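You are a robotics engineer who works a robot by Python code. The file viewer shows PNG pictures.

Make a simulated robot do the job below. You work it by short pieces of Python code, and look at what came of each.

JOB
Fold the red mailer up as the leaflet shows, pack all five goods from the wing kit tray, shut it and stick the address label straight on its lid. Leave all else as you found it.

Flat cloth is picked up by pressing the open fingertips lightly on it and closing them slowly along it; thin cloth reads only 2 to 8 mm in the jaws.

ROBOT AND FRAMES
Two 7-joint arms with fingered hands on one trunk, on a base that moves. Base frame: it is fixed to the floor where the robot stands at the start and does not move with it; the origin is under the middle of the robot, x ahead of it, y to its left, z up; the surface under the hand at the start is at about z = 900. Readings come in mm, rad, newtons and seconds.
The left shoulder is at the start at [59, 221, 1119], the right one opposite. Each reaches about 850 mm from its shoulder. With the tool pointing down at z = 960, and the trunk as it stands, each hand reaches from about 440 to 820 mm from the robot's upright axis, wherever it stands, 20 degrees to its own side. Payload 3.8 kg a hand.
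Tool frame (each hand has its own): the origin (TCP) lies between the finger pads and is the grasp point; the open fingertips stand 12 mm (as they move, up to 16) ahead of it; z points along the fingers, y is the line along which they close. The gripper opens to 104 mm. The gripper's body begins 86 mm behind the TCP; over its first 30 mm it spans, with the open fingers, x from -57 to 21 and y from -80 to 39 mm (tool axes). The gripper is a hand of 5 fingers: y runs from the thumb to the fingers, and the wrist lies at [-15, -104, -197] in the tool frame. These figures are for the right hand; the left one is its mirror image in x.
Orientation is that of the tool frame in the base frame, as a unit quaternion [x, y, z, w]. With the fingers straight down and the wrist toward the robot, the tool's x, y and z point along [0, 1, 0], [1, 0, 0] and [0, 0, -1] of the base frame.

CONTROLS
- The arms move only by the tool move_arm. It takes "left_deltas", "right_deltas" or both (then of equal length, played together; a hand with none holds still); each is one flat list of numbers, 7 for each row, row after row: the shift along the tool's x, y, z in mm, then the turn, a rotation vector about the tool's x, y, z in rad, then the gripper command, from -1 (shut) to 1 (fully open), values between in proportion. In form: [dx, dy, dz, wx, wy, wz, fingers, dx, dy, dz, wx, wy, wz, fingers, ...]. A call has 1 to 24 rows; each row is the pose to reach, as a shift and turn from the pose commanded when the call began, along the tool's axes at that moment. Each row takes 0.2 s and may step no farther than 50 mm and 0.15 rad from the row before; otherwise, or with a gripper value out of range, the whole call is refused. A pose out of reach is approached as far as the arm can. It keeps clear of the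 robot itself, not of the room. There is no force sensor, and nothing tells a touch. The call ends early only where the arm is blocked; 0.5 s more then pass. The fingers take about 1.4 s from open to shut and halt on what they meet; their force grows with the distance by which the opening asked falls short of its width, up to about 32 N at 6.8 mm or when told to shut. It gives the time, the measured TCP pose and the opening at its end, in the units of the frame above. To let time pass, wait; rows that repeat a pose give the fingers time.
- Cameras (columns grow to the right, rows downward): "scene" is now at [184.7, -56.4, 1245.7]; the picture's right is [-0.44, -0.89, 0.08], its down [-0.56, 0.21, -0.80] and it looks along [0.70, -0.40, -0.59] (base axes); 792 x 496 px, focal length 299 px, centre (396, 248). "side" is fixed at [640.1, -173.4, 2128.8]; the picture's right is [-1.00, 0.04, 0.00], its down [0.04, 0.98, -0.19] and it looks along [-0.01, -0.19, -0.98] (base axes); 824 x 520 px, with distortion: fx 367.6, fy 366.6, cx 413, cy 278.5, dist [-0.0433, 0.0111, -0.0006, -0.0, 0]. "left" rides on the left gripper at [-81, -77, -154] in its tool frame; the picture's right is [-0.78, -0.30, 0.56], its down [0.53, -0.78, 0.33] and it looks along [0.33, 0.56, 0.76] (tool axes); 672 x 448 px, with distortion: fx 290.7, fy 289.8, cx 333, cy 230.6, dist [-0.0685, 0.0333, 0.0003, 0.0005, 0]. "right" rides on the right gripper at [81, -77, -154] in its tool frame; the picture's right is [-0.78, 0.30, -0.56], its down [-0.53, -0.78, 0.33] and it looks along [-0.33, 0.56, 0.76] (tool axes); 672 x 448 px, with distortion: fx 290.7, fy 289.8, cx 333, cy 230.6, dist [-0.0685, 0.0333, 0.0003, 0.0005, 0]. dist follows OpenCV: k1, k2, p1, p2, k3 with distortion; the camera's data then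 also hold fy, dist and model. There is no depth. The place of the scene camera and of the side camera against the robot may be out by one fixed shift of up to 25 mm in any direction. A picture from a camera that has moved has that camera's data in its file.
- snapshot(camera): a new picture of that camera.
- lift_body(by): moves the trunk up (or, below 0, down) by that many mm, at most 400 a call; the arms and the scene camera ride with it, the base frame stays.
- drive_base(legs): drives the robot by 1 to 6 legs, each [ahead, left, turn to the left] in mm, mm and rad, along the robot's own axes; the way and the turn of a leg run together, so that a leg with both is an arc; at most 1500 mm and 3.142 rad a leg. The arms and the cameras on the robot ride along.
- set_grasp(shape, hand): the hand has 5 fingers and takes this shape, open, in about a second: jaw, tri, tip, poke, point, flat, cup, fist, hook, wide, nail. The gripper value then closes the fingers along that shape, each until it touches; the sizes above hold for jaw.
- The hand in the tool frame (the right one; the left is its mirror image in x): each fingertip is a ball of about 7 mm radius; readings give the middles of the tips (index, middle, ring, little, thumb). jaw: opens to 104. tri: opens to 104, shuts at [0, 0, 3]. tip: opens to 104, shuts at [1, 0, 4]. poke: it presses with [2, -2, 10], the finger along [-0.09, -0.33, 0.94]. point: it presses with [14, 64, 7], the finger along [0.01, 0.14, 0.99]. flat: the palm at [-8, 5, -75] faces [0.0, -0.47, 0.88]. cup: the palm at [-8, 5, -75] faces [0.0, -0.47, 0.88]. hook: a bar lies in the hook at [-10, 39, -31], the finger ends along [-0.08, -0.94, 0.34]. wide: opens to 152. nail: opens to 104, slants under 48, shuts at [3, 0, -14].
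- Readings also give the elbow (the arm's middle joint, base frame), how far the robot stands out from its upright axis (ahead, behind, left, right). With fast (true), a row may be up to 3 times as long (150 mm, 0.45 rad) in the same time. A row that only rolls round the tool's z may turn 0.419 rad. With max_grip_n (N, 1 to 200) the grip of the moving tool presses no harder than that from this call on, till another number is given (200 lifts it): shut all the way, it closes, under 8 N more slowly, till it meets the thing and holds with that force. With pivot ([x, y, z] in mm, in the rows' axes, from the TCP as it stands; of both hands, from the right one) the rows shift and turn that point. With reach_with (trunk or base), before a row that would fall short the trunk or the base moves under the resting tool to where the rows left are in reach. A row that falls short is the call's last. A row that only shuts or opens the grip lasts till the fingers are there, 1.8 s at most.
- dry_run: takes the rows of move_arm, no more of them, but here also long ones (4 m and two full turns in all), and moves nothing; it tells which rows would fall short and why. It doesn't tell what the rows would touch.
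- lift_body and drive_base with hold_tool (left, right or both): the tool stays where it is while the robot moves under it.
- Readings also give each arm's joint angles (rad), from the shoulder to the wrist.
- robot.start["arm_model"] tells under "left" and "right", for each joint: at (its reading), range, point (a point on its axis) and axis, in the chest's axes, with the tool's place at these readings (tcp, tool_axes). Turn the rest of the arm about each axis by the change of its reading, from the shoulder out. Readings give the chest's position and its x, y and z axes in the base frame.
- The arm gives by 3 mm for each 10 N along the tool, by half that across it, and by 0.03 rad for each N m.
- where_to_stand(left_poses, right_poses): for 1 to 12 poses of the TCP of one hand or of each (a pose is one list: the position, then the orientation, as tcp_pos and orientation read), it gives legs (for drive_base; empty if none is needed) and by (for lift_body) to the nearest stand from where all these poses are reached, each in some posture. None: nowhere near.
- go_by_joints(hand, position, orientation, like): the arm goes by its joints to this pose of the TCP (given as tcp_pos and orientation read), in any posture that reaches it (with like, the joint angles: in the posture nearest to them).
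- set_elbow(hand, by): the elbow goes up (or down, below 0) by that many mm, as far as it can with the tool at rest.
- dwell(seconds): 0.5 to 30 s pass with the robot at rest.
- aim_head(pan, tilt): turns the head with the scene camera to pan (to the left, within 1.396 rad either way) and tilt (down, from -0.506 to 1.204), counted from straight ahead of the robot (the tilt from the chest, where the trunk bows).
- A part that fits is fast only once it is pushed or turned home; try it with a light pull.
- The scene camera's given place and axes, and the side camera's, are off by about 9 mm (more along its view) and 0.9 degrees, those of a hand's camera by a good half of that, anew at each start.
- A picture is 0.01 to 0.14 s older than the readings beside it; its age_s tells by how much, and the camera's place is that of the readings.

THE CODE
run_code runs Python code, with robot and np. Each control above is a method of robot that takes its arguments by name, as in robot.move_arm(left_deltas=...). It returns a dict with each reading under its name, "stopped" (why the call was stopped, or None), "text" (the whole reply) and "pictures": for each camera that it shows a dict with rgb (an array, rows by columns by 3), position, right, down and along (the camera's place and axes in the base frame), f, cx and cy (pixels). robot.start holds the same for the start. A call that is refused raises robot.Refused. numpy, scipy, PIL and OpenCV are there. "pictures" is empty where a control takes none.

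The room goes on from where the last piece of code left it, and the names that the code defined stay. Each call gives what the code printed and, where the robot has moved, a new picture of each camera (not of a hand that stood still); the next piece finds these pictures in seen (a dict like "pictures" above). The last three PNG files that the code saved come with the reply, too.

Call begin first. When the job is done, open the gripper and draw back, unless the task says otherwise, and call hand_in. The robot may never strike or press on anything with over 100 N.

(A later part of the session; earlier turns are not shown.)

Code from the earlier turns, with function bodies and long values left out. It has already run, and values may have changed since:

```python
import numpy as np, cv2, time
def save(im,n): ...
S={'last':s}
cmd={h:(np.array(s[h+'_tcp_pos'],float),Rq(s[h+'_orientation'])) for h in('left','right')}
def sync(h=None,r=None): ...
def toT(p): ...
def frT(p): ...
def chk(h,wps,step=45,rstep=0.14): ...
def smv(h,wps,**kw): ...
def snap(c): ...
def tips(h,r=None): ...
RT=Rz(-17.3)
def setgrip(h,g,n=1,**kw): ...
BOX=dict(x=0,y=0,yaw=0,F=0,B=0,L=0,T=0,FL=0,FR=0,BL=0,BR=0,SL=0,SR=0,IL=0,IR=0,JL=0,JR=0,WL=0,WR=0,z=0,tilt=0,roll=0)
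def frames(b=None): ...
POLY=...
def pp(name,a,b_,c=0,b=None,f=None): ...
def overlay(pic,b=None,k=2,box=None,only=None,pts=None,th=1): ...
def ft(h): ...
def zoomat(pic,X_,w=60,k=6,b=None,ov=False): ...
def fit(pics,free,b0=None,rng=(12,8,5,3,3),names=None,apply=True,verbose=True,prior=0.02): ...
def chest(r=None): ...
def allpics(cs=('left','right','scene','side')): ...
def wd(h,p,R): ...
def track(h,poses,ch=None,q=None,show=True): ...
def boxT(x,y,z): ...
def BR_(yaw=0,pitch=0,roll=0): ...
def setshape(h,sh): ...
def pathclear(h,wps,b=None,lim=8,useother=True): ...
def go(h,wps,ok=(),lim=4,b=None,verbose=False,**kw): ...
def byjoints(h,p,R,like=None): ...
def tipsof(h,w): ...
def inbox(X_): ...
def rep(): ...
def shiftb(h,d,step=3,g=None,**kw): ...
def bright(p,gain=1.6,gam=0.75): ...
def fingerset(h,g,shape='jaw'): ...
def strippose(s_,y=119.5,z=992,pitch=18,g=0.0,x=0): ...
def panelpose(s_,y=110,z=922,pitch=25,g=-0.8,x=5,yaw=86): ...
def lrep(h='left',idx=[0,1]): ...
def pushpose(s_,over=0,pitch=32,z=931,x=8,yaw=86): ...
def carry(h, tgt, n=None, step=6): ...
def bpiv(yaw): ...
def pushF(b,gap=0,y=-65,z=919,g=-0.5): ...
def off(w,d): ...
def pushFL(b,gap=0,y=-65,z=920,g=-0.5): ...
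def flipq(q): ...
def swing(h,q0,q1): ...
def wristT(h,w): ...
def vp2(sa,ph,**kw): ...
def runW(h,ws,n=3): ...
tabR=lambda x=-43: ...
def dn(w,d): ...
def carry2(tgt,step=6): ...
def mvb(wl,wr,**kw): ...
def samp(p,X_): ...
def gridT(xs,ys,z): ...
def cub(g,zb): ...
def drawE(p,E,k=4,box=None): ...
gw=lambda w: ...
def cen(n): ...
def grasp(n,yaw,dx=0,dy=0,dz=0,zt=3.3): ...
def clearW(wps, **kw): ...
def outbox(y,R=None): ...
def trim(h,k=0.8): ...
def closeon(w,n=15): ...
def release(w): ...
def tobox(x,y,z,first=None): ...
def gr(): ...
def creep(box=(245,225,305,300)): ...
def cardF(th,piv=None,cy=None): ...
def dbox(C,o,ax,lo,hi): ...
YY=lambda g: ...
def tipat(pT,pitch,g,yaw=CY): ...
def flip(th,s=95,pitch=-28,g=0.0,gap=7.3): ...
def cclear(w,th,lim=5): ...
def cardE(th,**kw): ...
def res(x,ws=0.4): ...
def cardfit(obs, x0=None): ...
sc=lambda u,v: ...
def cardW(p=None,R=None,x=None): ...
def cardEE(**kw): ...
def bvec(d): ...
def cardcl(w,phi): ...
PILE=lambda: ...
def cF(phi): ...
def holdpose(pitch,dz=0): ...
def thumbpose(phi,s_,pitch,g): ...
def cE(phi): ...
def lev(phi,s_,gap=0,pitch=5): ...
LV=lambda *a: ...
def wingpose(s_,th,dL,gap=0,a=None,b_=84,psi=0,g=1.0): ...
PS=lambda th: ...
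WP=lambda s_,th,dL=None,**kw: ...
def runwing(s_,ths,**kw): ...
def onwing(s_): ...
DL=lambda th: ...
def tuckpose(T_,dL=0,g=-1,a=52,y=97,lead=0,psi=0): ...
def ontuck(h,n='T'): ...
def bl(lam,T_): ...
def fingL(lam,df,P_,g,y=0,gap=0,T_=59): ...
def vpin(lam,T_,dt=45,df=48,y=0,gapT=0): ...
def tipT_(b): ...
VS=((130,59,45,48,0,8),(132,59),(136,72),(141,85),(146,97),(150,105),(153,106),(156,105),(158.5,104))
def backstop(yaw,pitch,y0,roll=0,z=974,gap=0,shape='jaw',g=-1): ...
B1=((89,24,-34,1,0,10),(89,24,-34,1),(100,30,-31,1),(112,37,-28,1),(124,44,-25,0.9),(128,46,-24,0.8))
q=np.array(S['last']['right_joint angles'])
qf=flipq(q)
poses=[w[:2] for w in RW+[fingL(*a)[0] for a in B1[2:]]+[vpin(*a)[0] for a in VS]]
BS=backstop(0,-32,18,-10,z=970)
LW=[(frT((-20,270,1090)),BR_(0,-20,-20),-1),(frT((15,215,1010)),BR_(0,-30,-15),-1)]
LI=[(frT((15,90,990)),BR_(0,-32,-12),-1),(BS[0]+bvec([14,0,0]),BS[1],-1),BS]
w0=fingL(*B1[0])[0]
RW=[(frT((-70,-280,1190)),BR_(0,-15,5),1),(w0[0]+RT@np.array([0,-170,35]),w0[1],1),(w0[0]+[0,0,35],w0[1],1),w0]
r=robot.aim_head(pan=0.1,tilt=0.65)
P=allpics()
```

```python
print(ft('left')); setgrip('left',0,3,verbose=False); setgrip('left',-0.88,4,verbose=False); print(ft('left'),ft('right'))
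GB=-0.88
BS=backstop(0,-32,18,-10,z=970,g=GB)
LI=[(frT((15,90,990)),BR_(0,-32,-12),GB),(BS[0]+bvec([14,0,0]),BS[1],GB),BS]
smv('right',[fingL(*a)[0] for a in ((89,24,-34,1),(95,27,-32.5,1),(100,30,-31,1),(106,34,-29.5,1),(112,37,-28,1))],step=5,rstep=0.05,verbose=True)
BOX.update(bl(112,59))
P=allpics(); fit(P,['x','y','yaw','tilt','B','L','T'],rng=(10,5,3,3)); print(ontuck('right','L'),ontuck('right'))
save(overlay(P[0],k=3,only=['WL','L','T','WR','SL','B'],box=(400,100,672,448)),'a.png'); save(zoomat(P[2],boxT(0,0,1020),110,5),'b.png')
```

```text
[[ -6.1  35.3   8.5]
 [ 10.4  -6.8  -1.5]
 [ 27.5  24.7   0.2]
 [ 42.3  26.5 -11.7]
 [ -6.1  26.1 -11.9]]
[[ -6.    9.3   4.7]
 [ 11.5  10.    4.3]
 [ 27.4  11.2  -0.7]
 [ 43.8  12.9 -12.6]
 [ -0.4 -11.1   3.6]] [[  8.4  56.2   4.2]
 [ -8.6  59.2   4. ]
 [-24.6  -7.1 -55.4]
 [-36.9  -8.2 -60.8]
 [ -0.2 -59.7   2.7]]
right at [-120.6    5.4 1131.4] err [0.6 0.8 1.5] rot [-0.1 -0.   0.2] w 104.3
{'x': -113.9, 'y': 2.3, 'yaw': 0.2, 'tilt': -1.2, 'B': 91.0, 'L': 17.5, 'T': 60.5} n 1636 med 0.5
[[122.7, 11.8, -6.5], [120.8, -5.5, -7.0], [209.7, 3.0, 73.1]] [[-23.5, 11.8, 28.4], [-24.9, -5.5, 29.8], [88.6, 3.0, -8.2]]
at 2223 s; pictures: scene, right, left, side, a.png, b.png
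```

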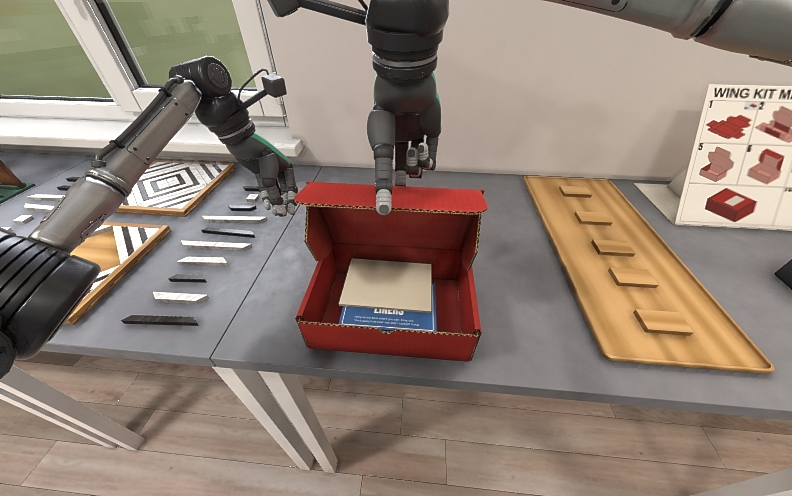

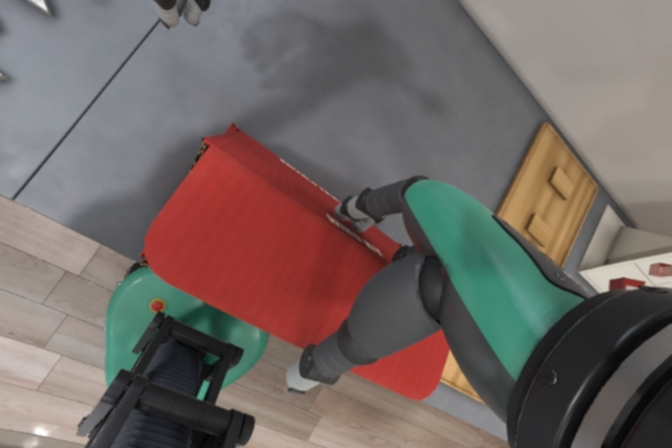

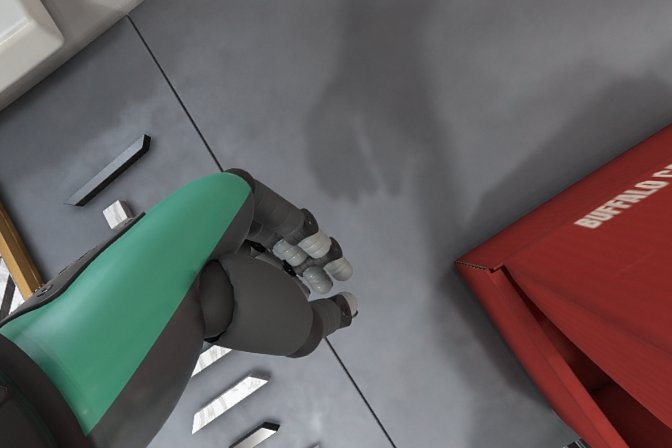

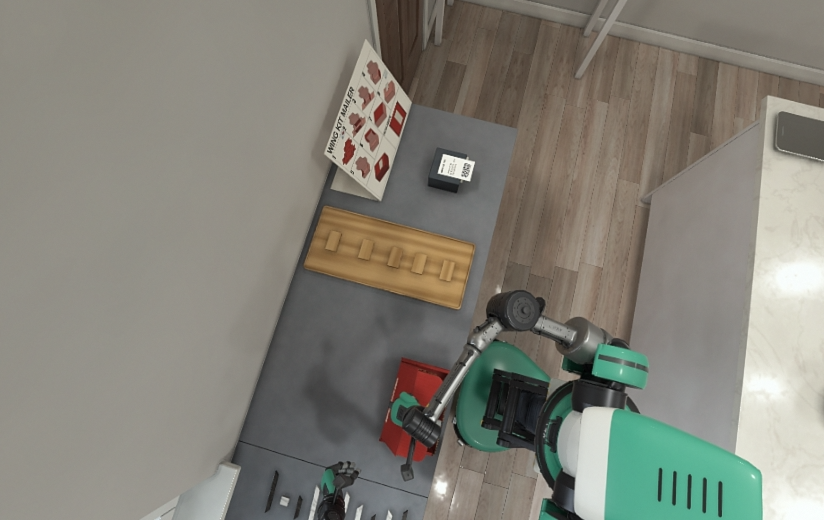

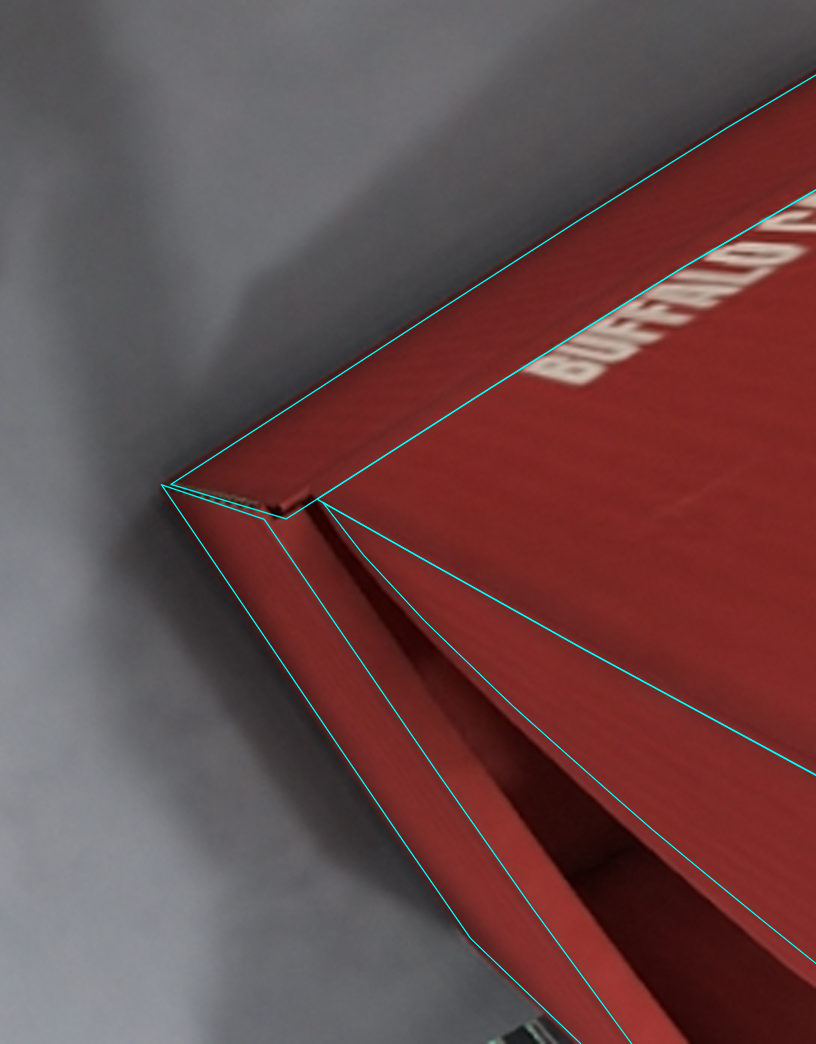

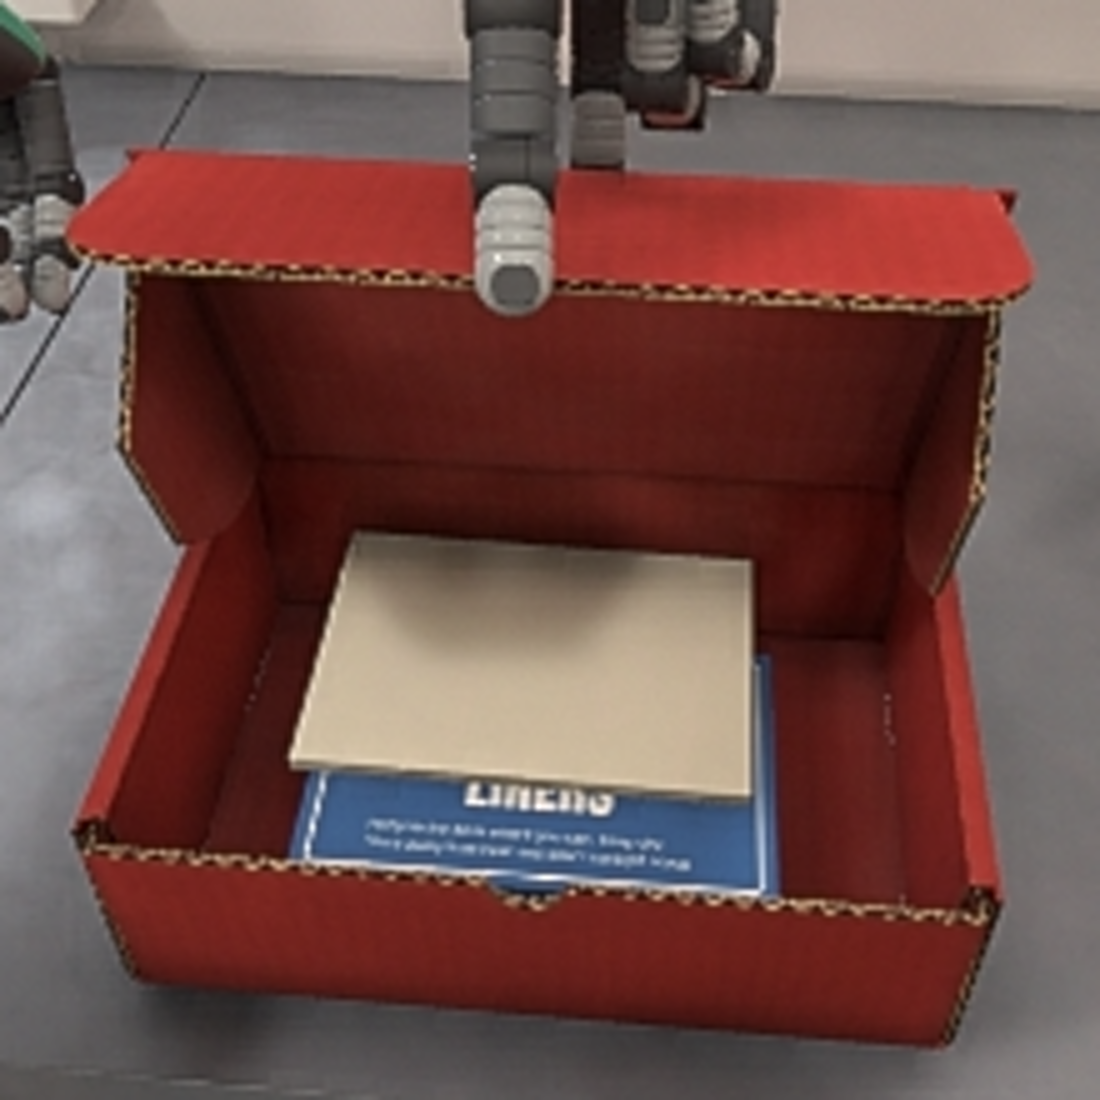

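```python
BOX.update(tilt=0,x=-115.4,y=2.2,yaw=0.0); Wb=frames()['0']
smv('right',[fingL(*a)[0] for a in ((118,40,-26.5,1),(124,44,-25,0.9),(128,46,-24,0.8))],step=6,rstep=0.05,verbose=True)
BOX.update(bl(127,59))
P=allpics(); fit(P,['x','y','yaw','B','L','T'],rng=(10,5,3,3)); print(ontuck('right','L'),ontuck('right')); Wb=frames()['0']
BS=backstop(0,-32,18,-10,z=970,g=GB)
LI=[(frT((15,90,990)),BR_(0,-32,-12),GB),(BS[0]+bvec([6,0,0]),BS[1],GB)]
print(pathclear('left',LI,lim=15))
go('left',LI,step=18,rstep=0.1,verbose=True,ok=('B','L'))
P=allpics(); fit(P,['x','y','yaw','B','L','T'],rng=(6,5,3,3)); print(inbox(tips('left'))[[0,1,4]])
save(overlay(P[0],k=2,only=['L','B']),'a.png'); save(zoomat(P[2],boxT(0,0,1020),110,5),'b.png')
```

```text
right at [-144.5    5.  1103.1] err [-0.7  0.3  0.7] rot [-0.2 -0.1 -0.1] w 92.2
{'x': -114.6, 'y': 2.4, 'yaw': 0.2, 'B': 93.1, 'L': 31.7, 'T': 58.7} n 1435 med 0.5
[[112.6, 10.7, -5.9], [112.5, -6.3, -5.9], [204.5, 3.3, 49.3]] [[-29.2, 10.7, 36.5], [-29.2, -6.3, 36.7], [65.8, 3.3, -13.2]]
{'B': ('thumb3', 10.3), 'L': ('thumb3', 10.4)}
left at [ -6.2  21.4 973.3] err [-0.7  0.5  3.3] rot [ 0.1  0.2 -0. ] w 4.8
{'x': -115.2, 'y': 2.4, 'yaw': 0.1, 'B': 93.5, 'L': 31.1, 'T': 58.7} n 1393 med 0.5
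[[114.4  11.3 965.5]
 [115.2  28.5 962.5]
 [ 97.7  18.8 976.2]]
at 2228 s; pictures: scene, right, left, side, a.png, b.png
```

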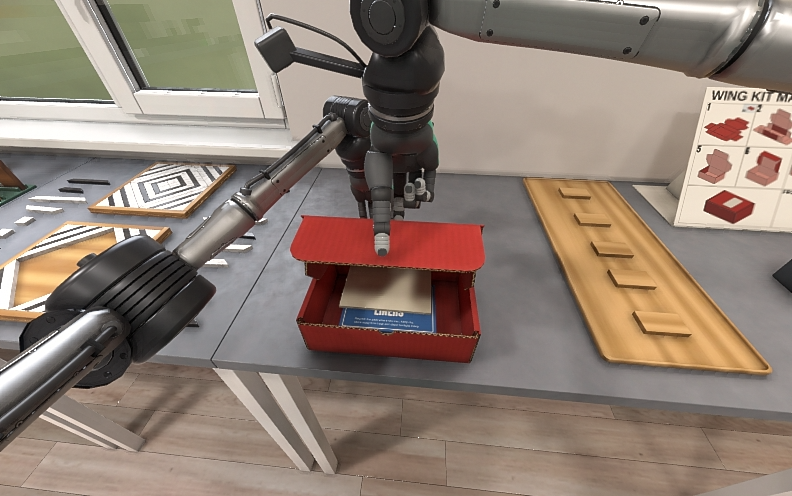

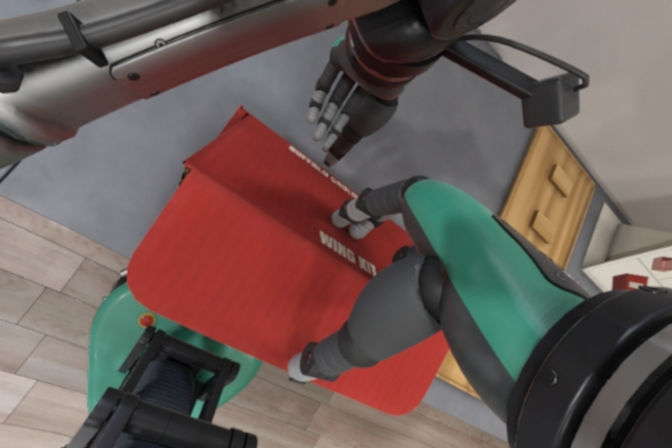

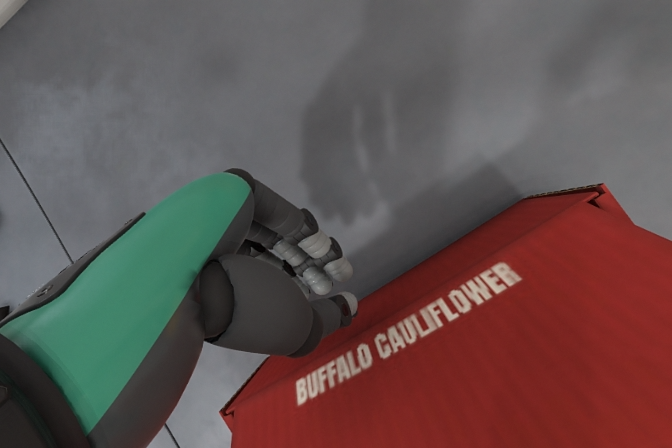

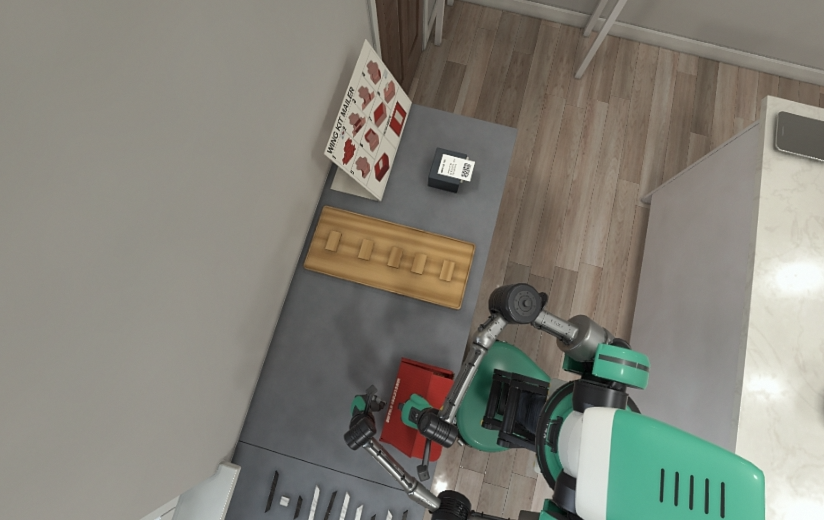

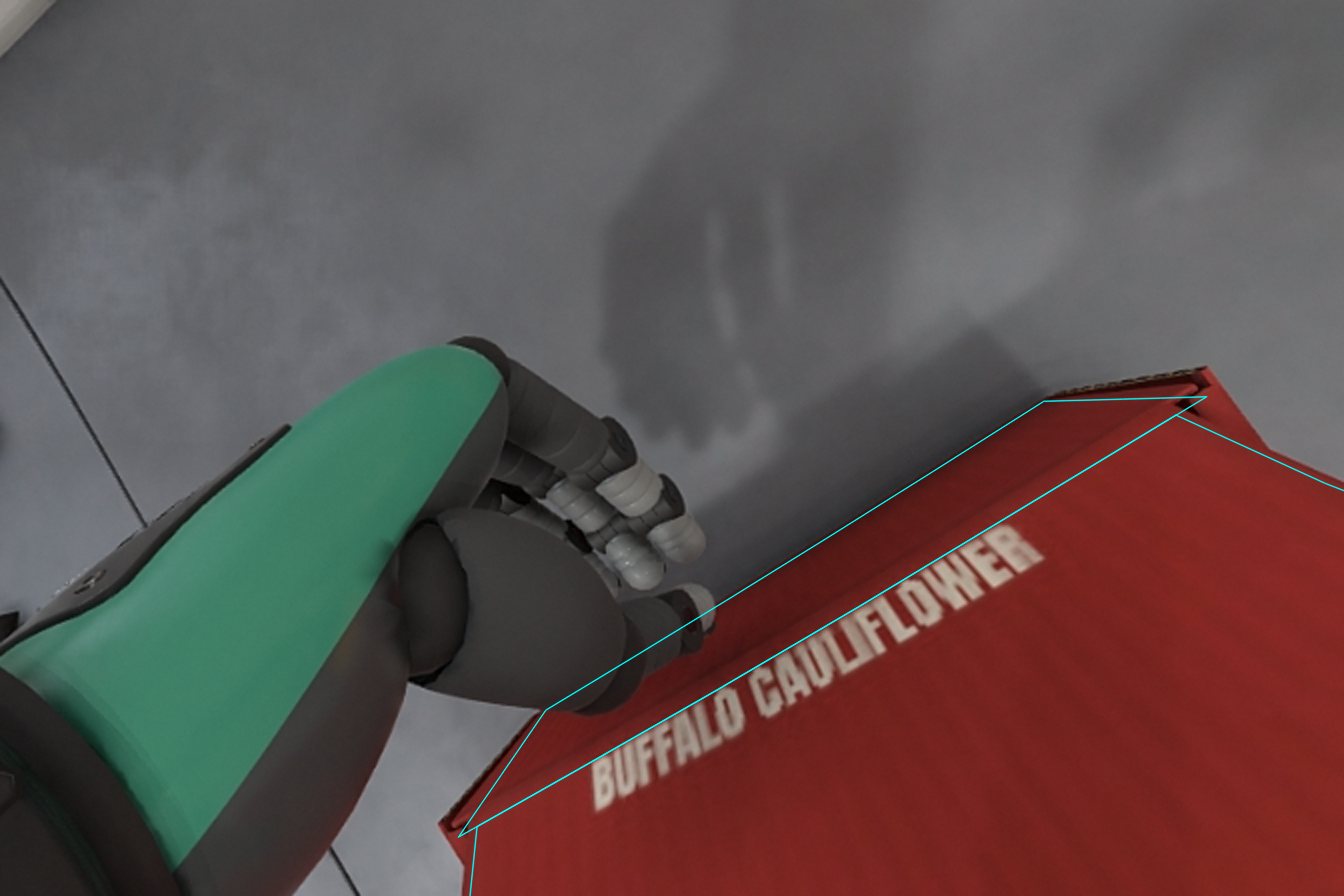

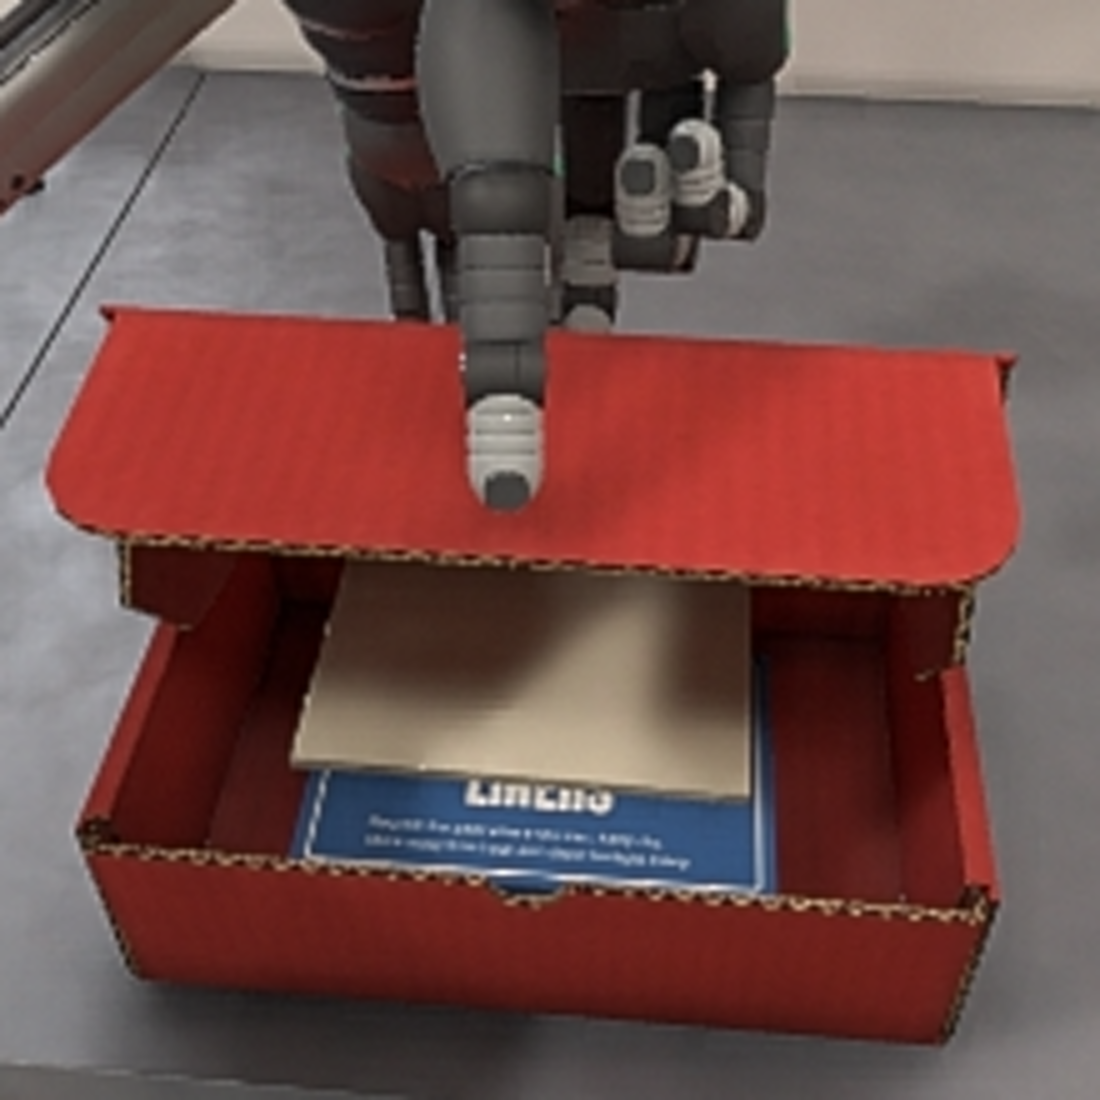

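```python
shiftb('left',(-6,0,-3),step=3); OFFS=8.5
smv('right',[vpin(*a)[0] for a in ((130,59,50,48,0,4),(132,60,48),(134,66,47),(136,72,46),(138.5,79),(141,85))],step=4,rstep=0.045,verbose=True)
BOX.update(bl(140,84))
P=allpics(); fit(P,['x','y','yaw','B','L','T'],rng=(12,6,3,3)); print(ontuck('right','L'),ontuck('right'),ft('right')[[0,1,4]].tolist(),inbox(tips('left'))[4],tipT_({}))
save(overlay(P[1],k=2,only=['L','T','F']),'a.png'); save(zoomat(P[2],boxT(0,0,1000),110,5,ov=True),'b.png')
```

```text
right at [-156.3    2.6 1062.2] err [-1.8  0.3  1.9] rot [0.2 0.4 0.1] w 70.7
{'x': -116.0, 'y': 1.7, 'yaw': -0.0, 'B': 90.0, 'L': 48.9, 'T': 82.8} n 1492 med 0.49
[[109.4, 9.5, -5.3], [110.1, -6.3, -4.9], [170.2, 1.1, 49.3]] [[-11.4, 9.5, 48.5], [-11.0, -6.3, 47.9], [50.3, 1.1, -5.0]] [[8.4, 42.8, 5.2], [-7.4, 42.0, 5.0], [0.3, -38.9, 3.8]] [ 92.6  19.4 974.2] [ -96.3 1038. ]
at 2233 s; pictures: scene, right, left, side, a.png, b.png
```

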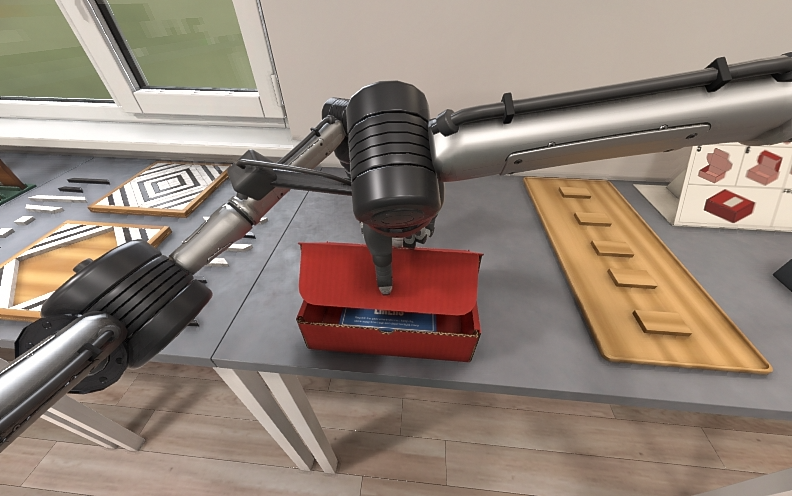

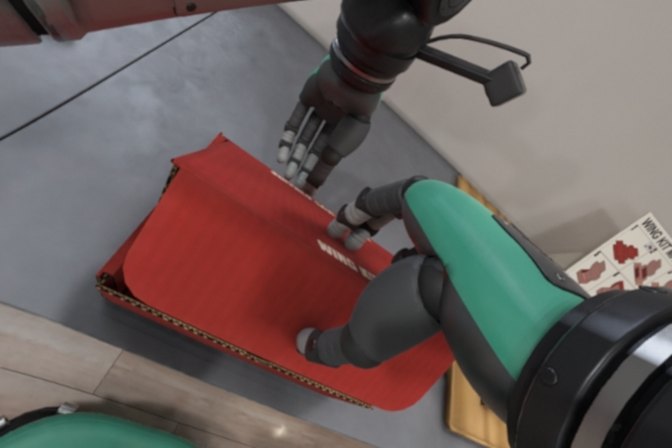

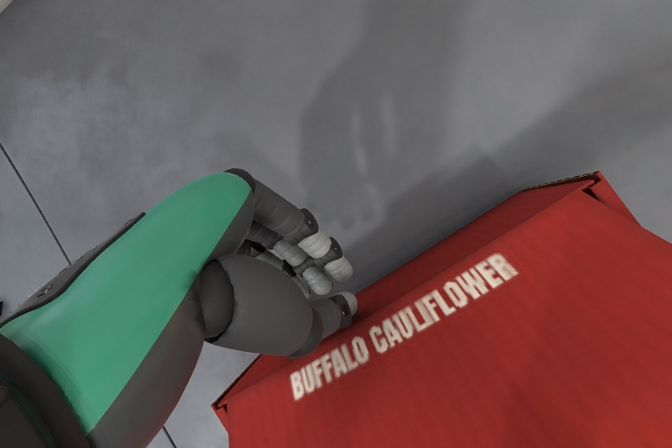

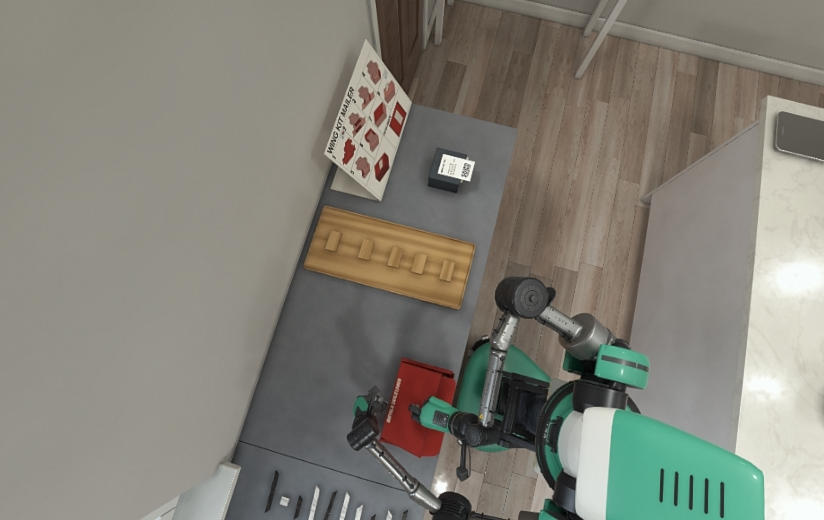

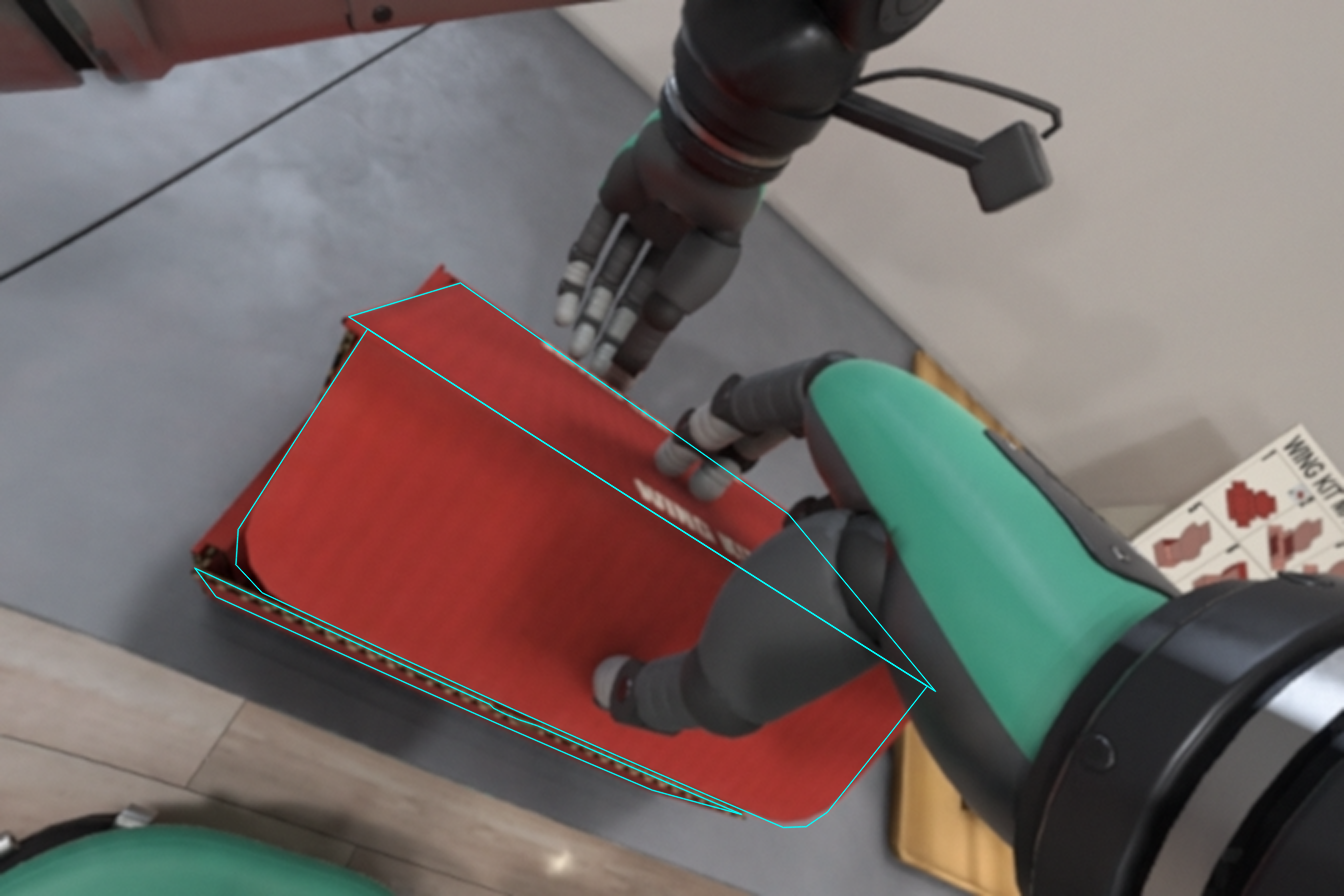

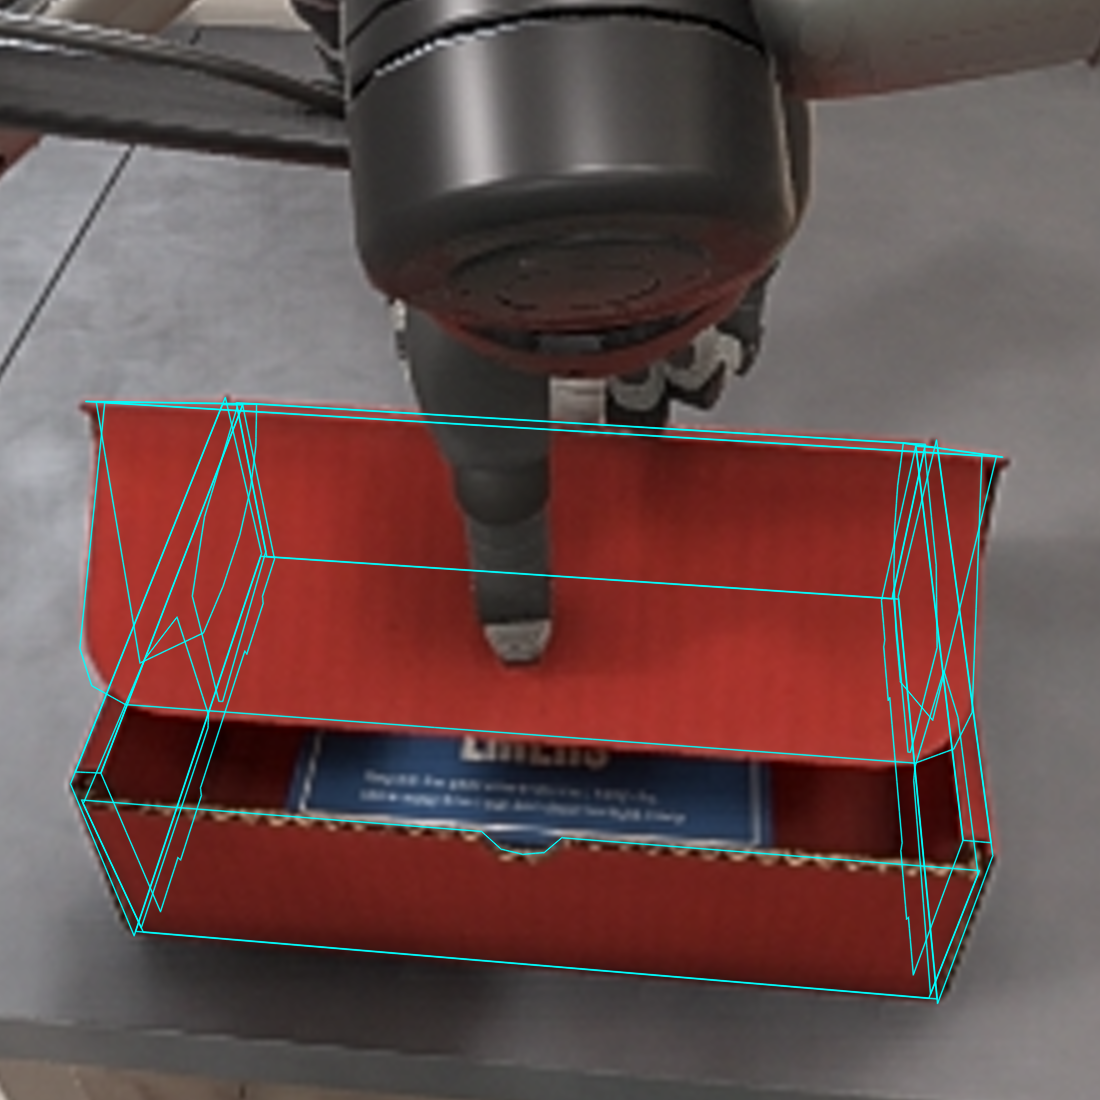

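```python
smv('right',[vpin(*a)[0] for a in ((143.5,91),(146,97),(148,102),(150.5,106.5))],step=5,rstep=0.06,verbose=True)
BOX.update(bl(149,104))
P=[snap(c) for c in ('left','right','scene','side')]
save(zoomat(P[1],boxT(-80,60,990),110,5),'a.png'); save(zoomat(P[2],boxT(0,0,1000),110,5),'b.png')
print(ft('right')[[0,1,4]].tolist(),inbox(tips('right'))[[0,1,4]].tolist(),inbox(tips('left'))[4])
```

```text
right at [-161.4    2.5 1035.1] err [-1.3  0.8  0.7] rot [0.1 0.3 0.1] w 58.8
[[7.6, 40.0, 4.0], [-7.8, 37.6, 3.0], [0.7, -34.9, 3.1]] [[-6.7, 8.4, 1046.0], [-9.3, -7.0, 1046.0], [-76.7, 1.4, 1019.5]] [ 93.7  19.5 974.6]
at 2235 s; pictures: scene, right, side, a.png, b.png
```

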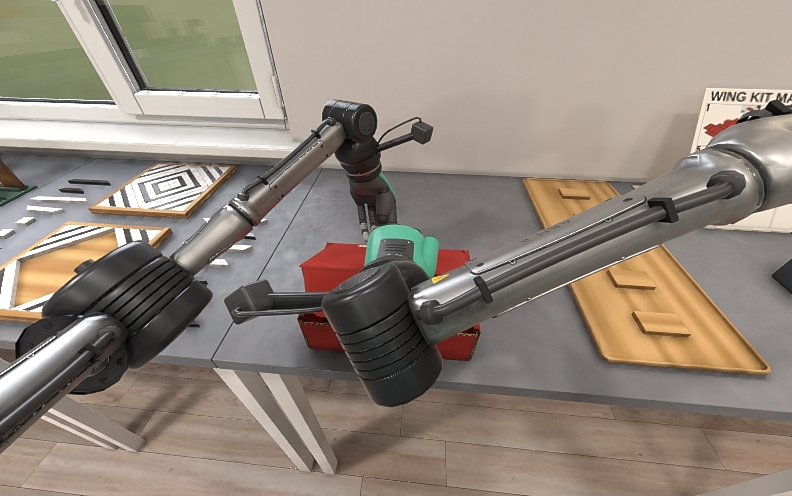

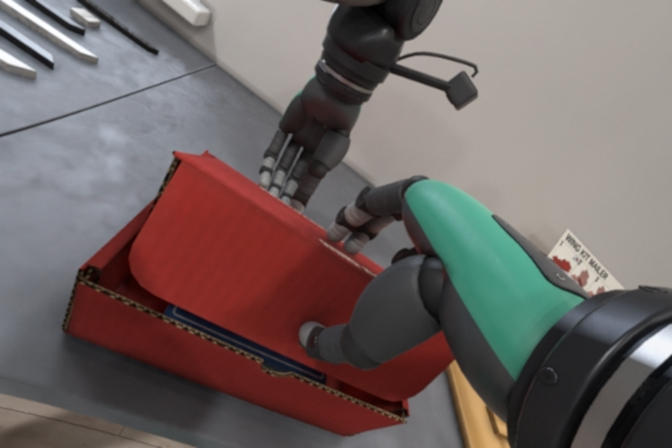

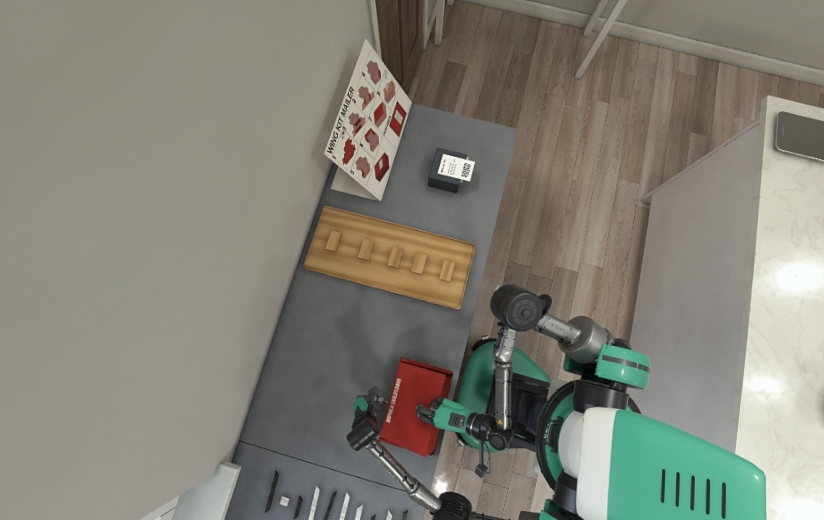

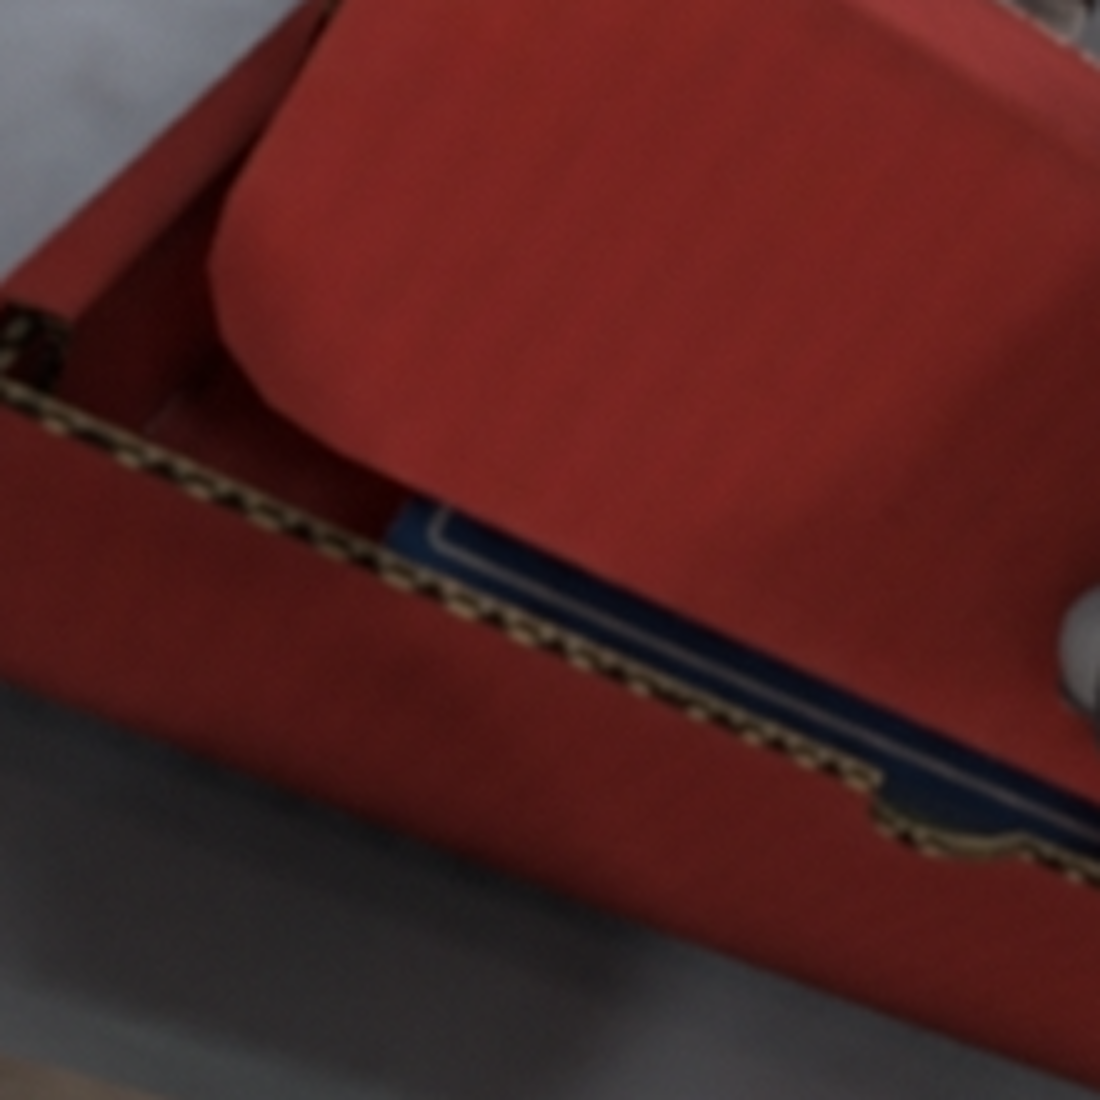

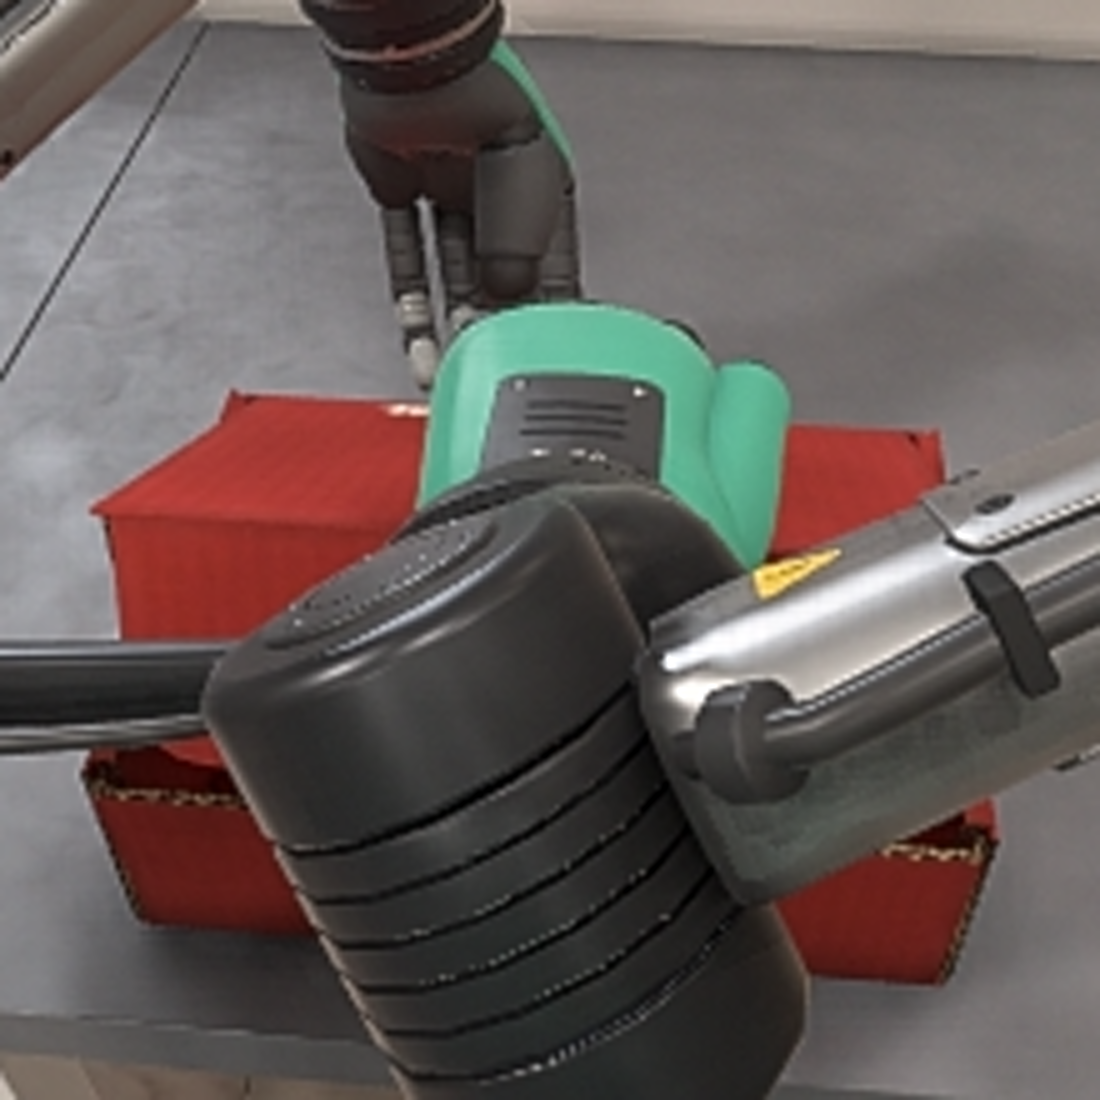

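```python
POLY['T']=[(0,-110),(52,-110),(66,-105),(73,-96),(75,-85),(75,85),(73,96),(66,105),(52,110),(0,110)]
fit(P,['x','y','yaw','F','B','L','T'],rng=(8,5,3,3)); print(tipT_({}),inbox(pp('F',81,50,0)),ontuck('right','L'),ontuck('right'))
save(overlay(P[1],k=4,only=['L','T','F'],box=(40,130,440,448)),'a.png')
```

```text
{'x': -113.8, 'y': 1.3, 'yaw': 0.3, 'F': 84.7, 'B': 89.7, 'L': 59.4, 'T': 96.6} n 1413 med 0.49
[-87.6 995.5] [-89. -50. 982.] [[110.6, 8.9, -8.1], [112.9, -6.5, -6.7], [157.1, 2.3, 50.7]] [[-2.5, 8.9, 49.0], [-1.4, -6.5, 46.6], [50.5, 2.3, -3.9]]
at 2235 s; pictures: a.png
```

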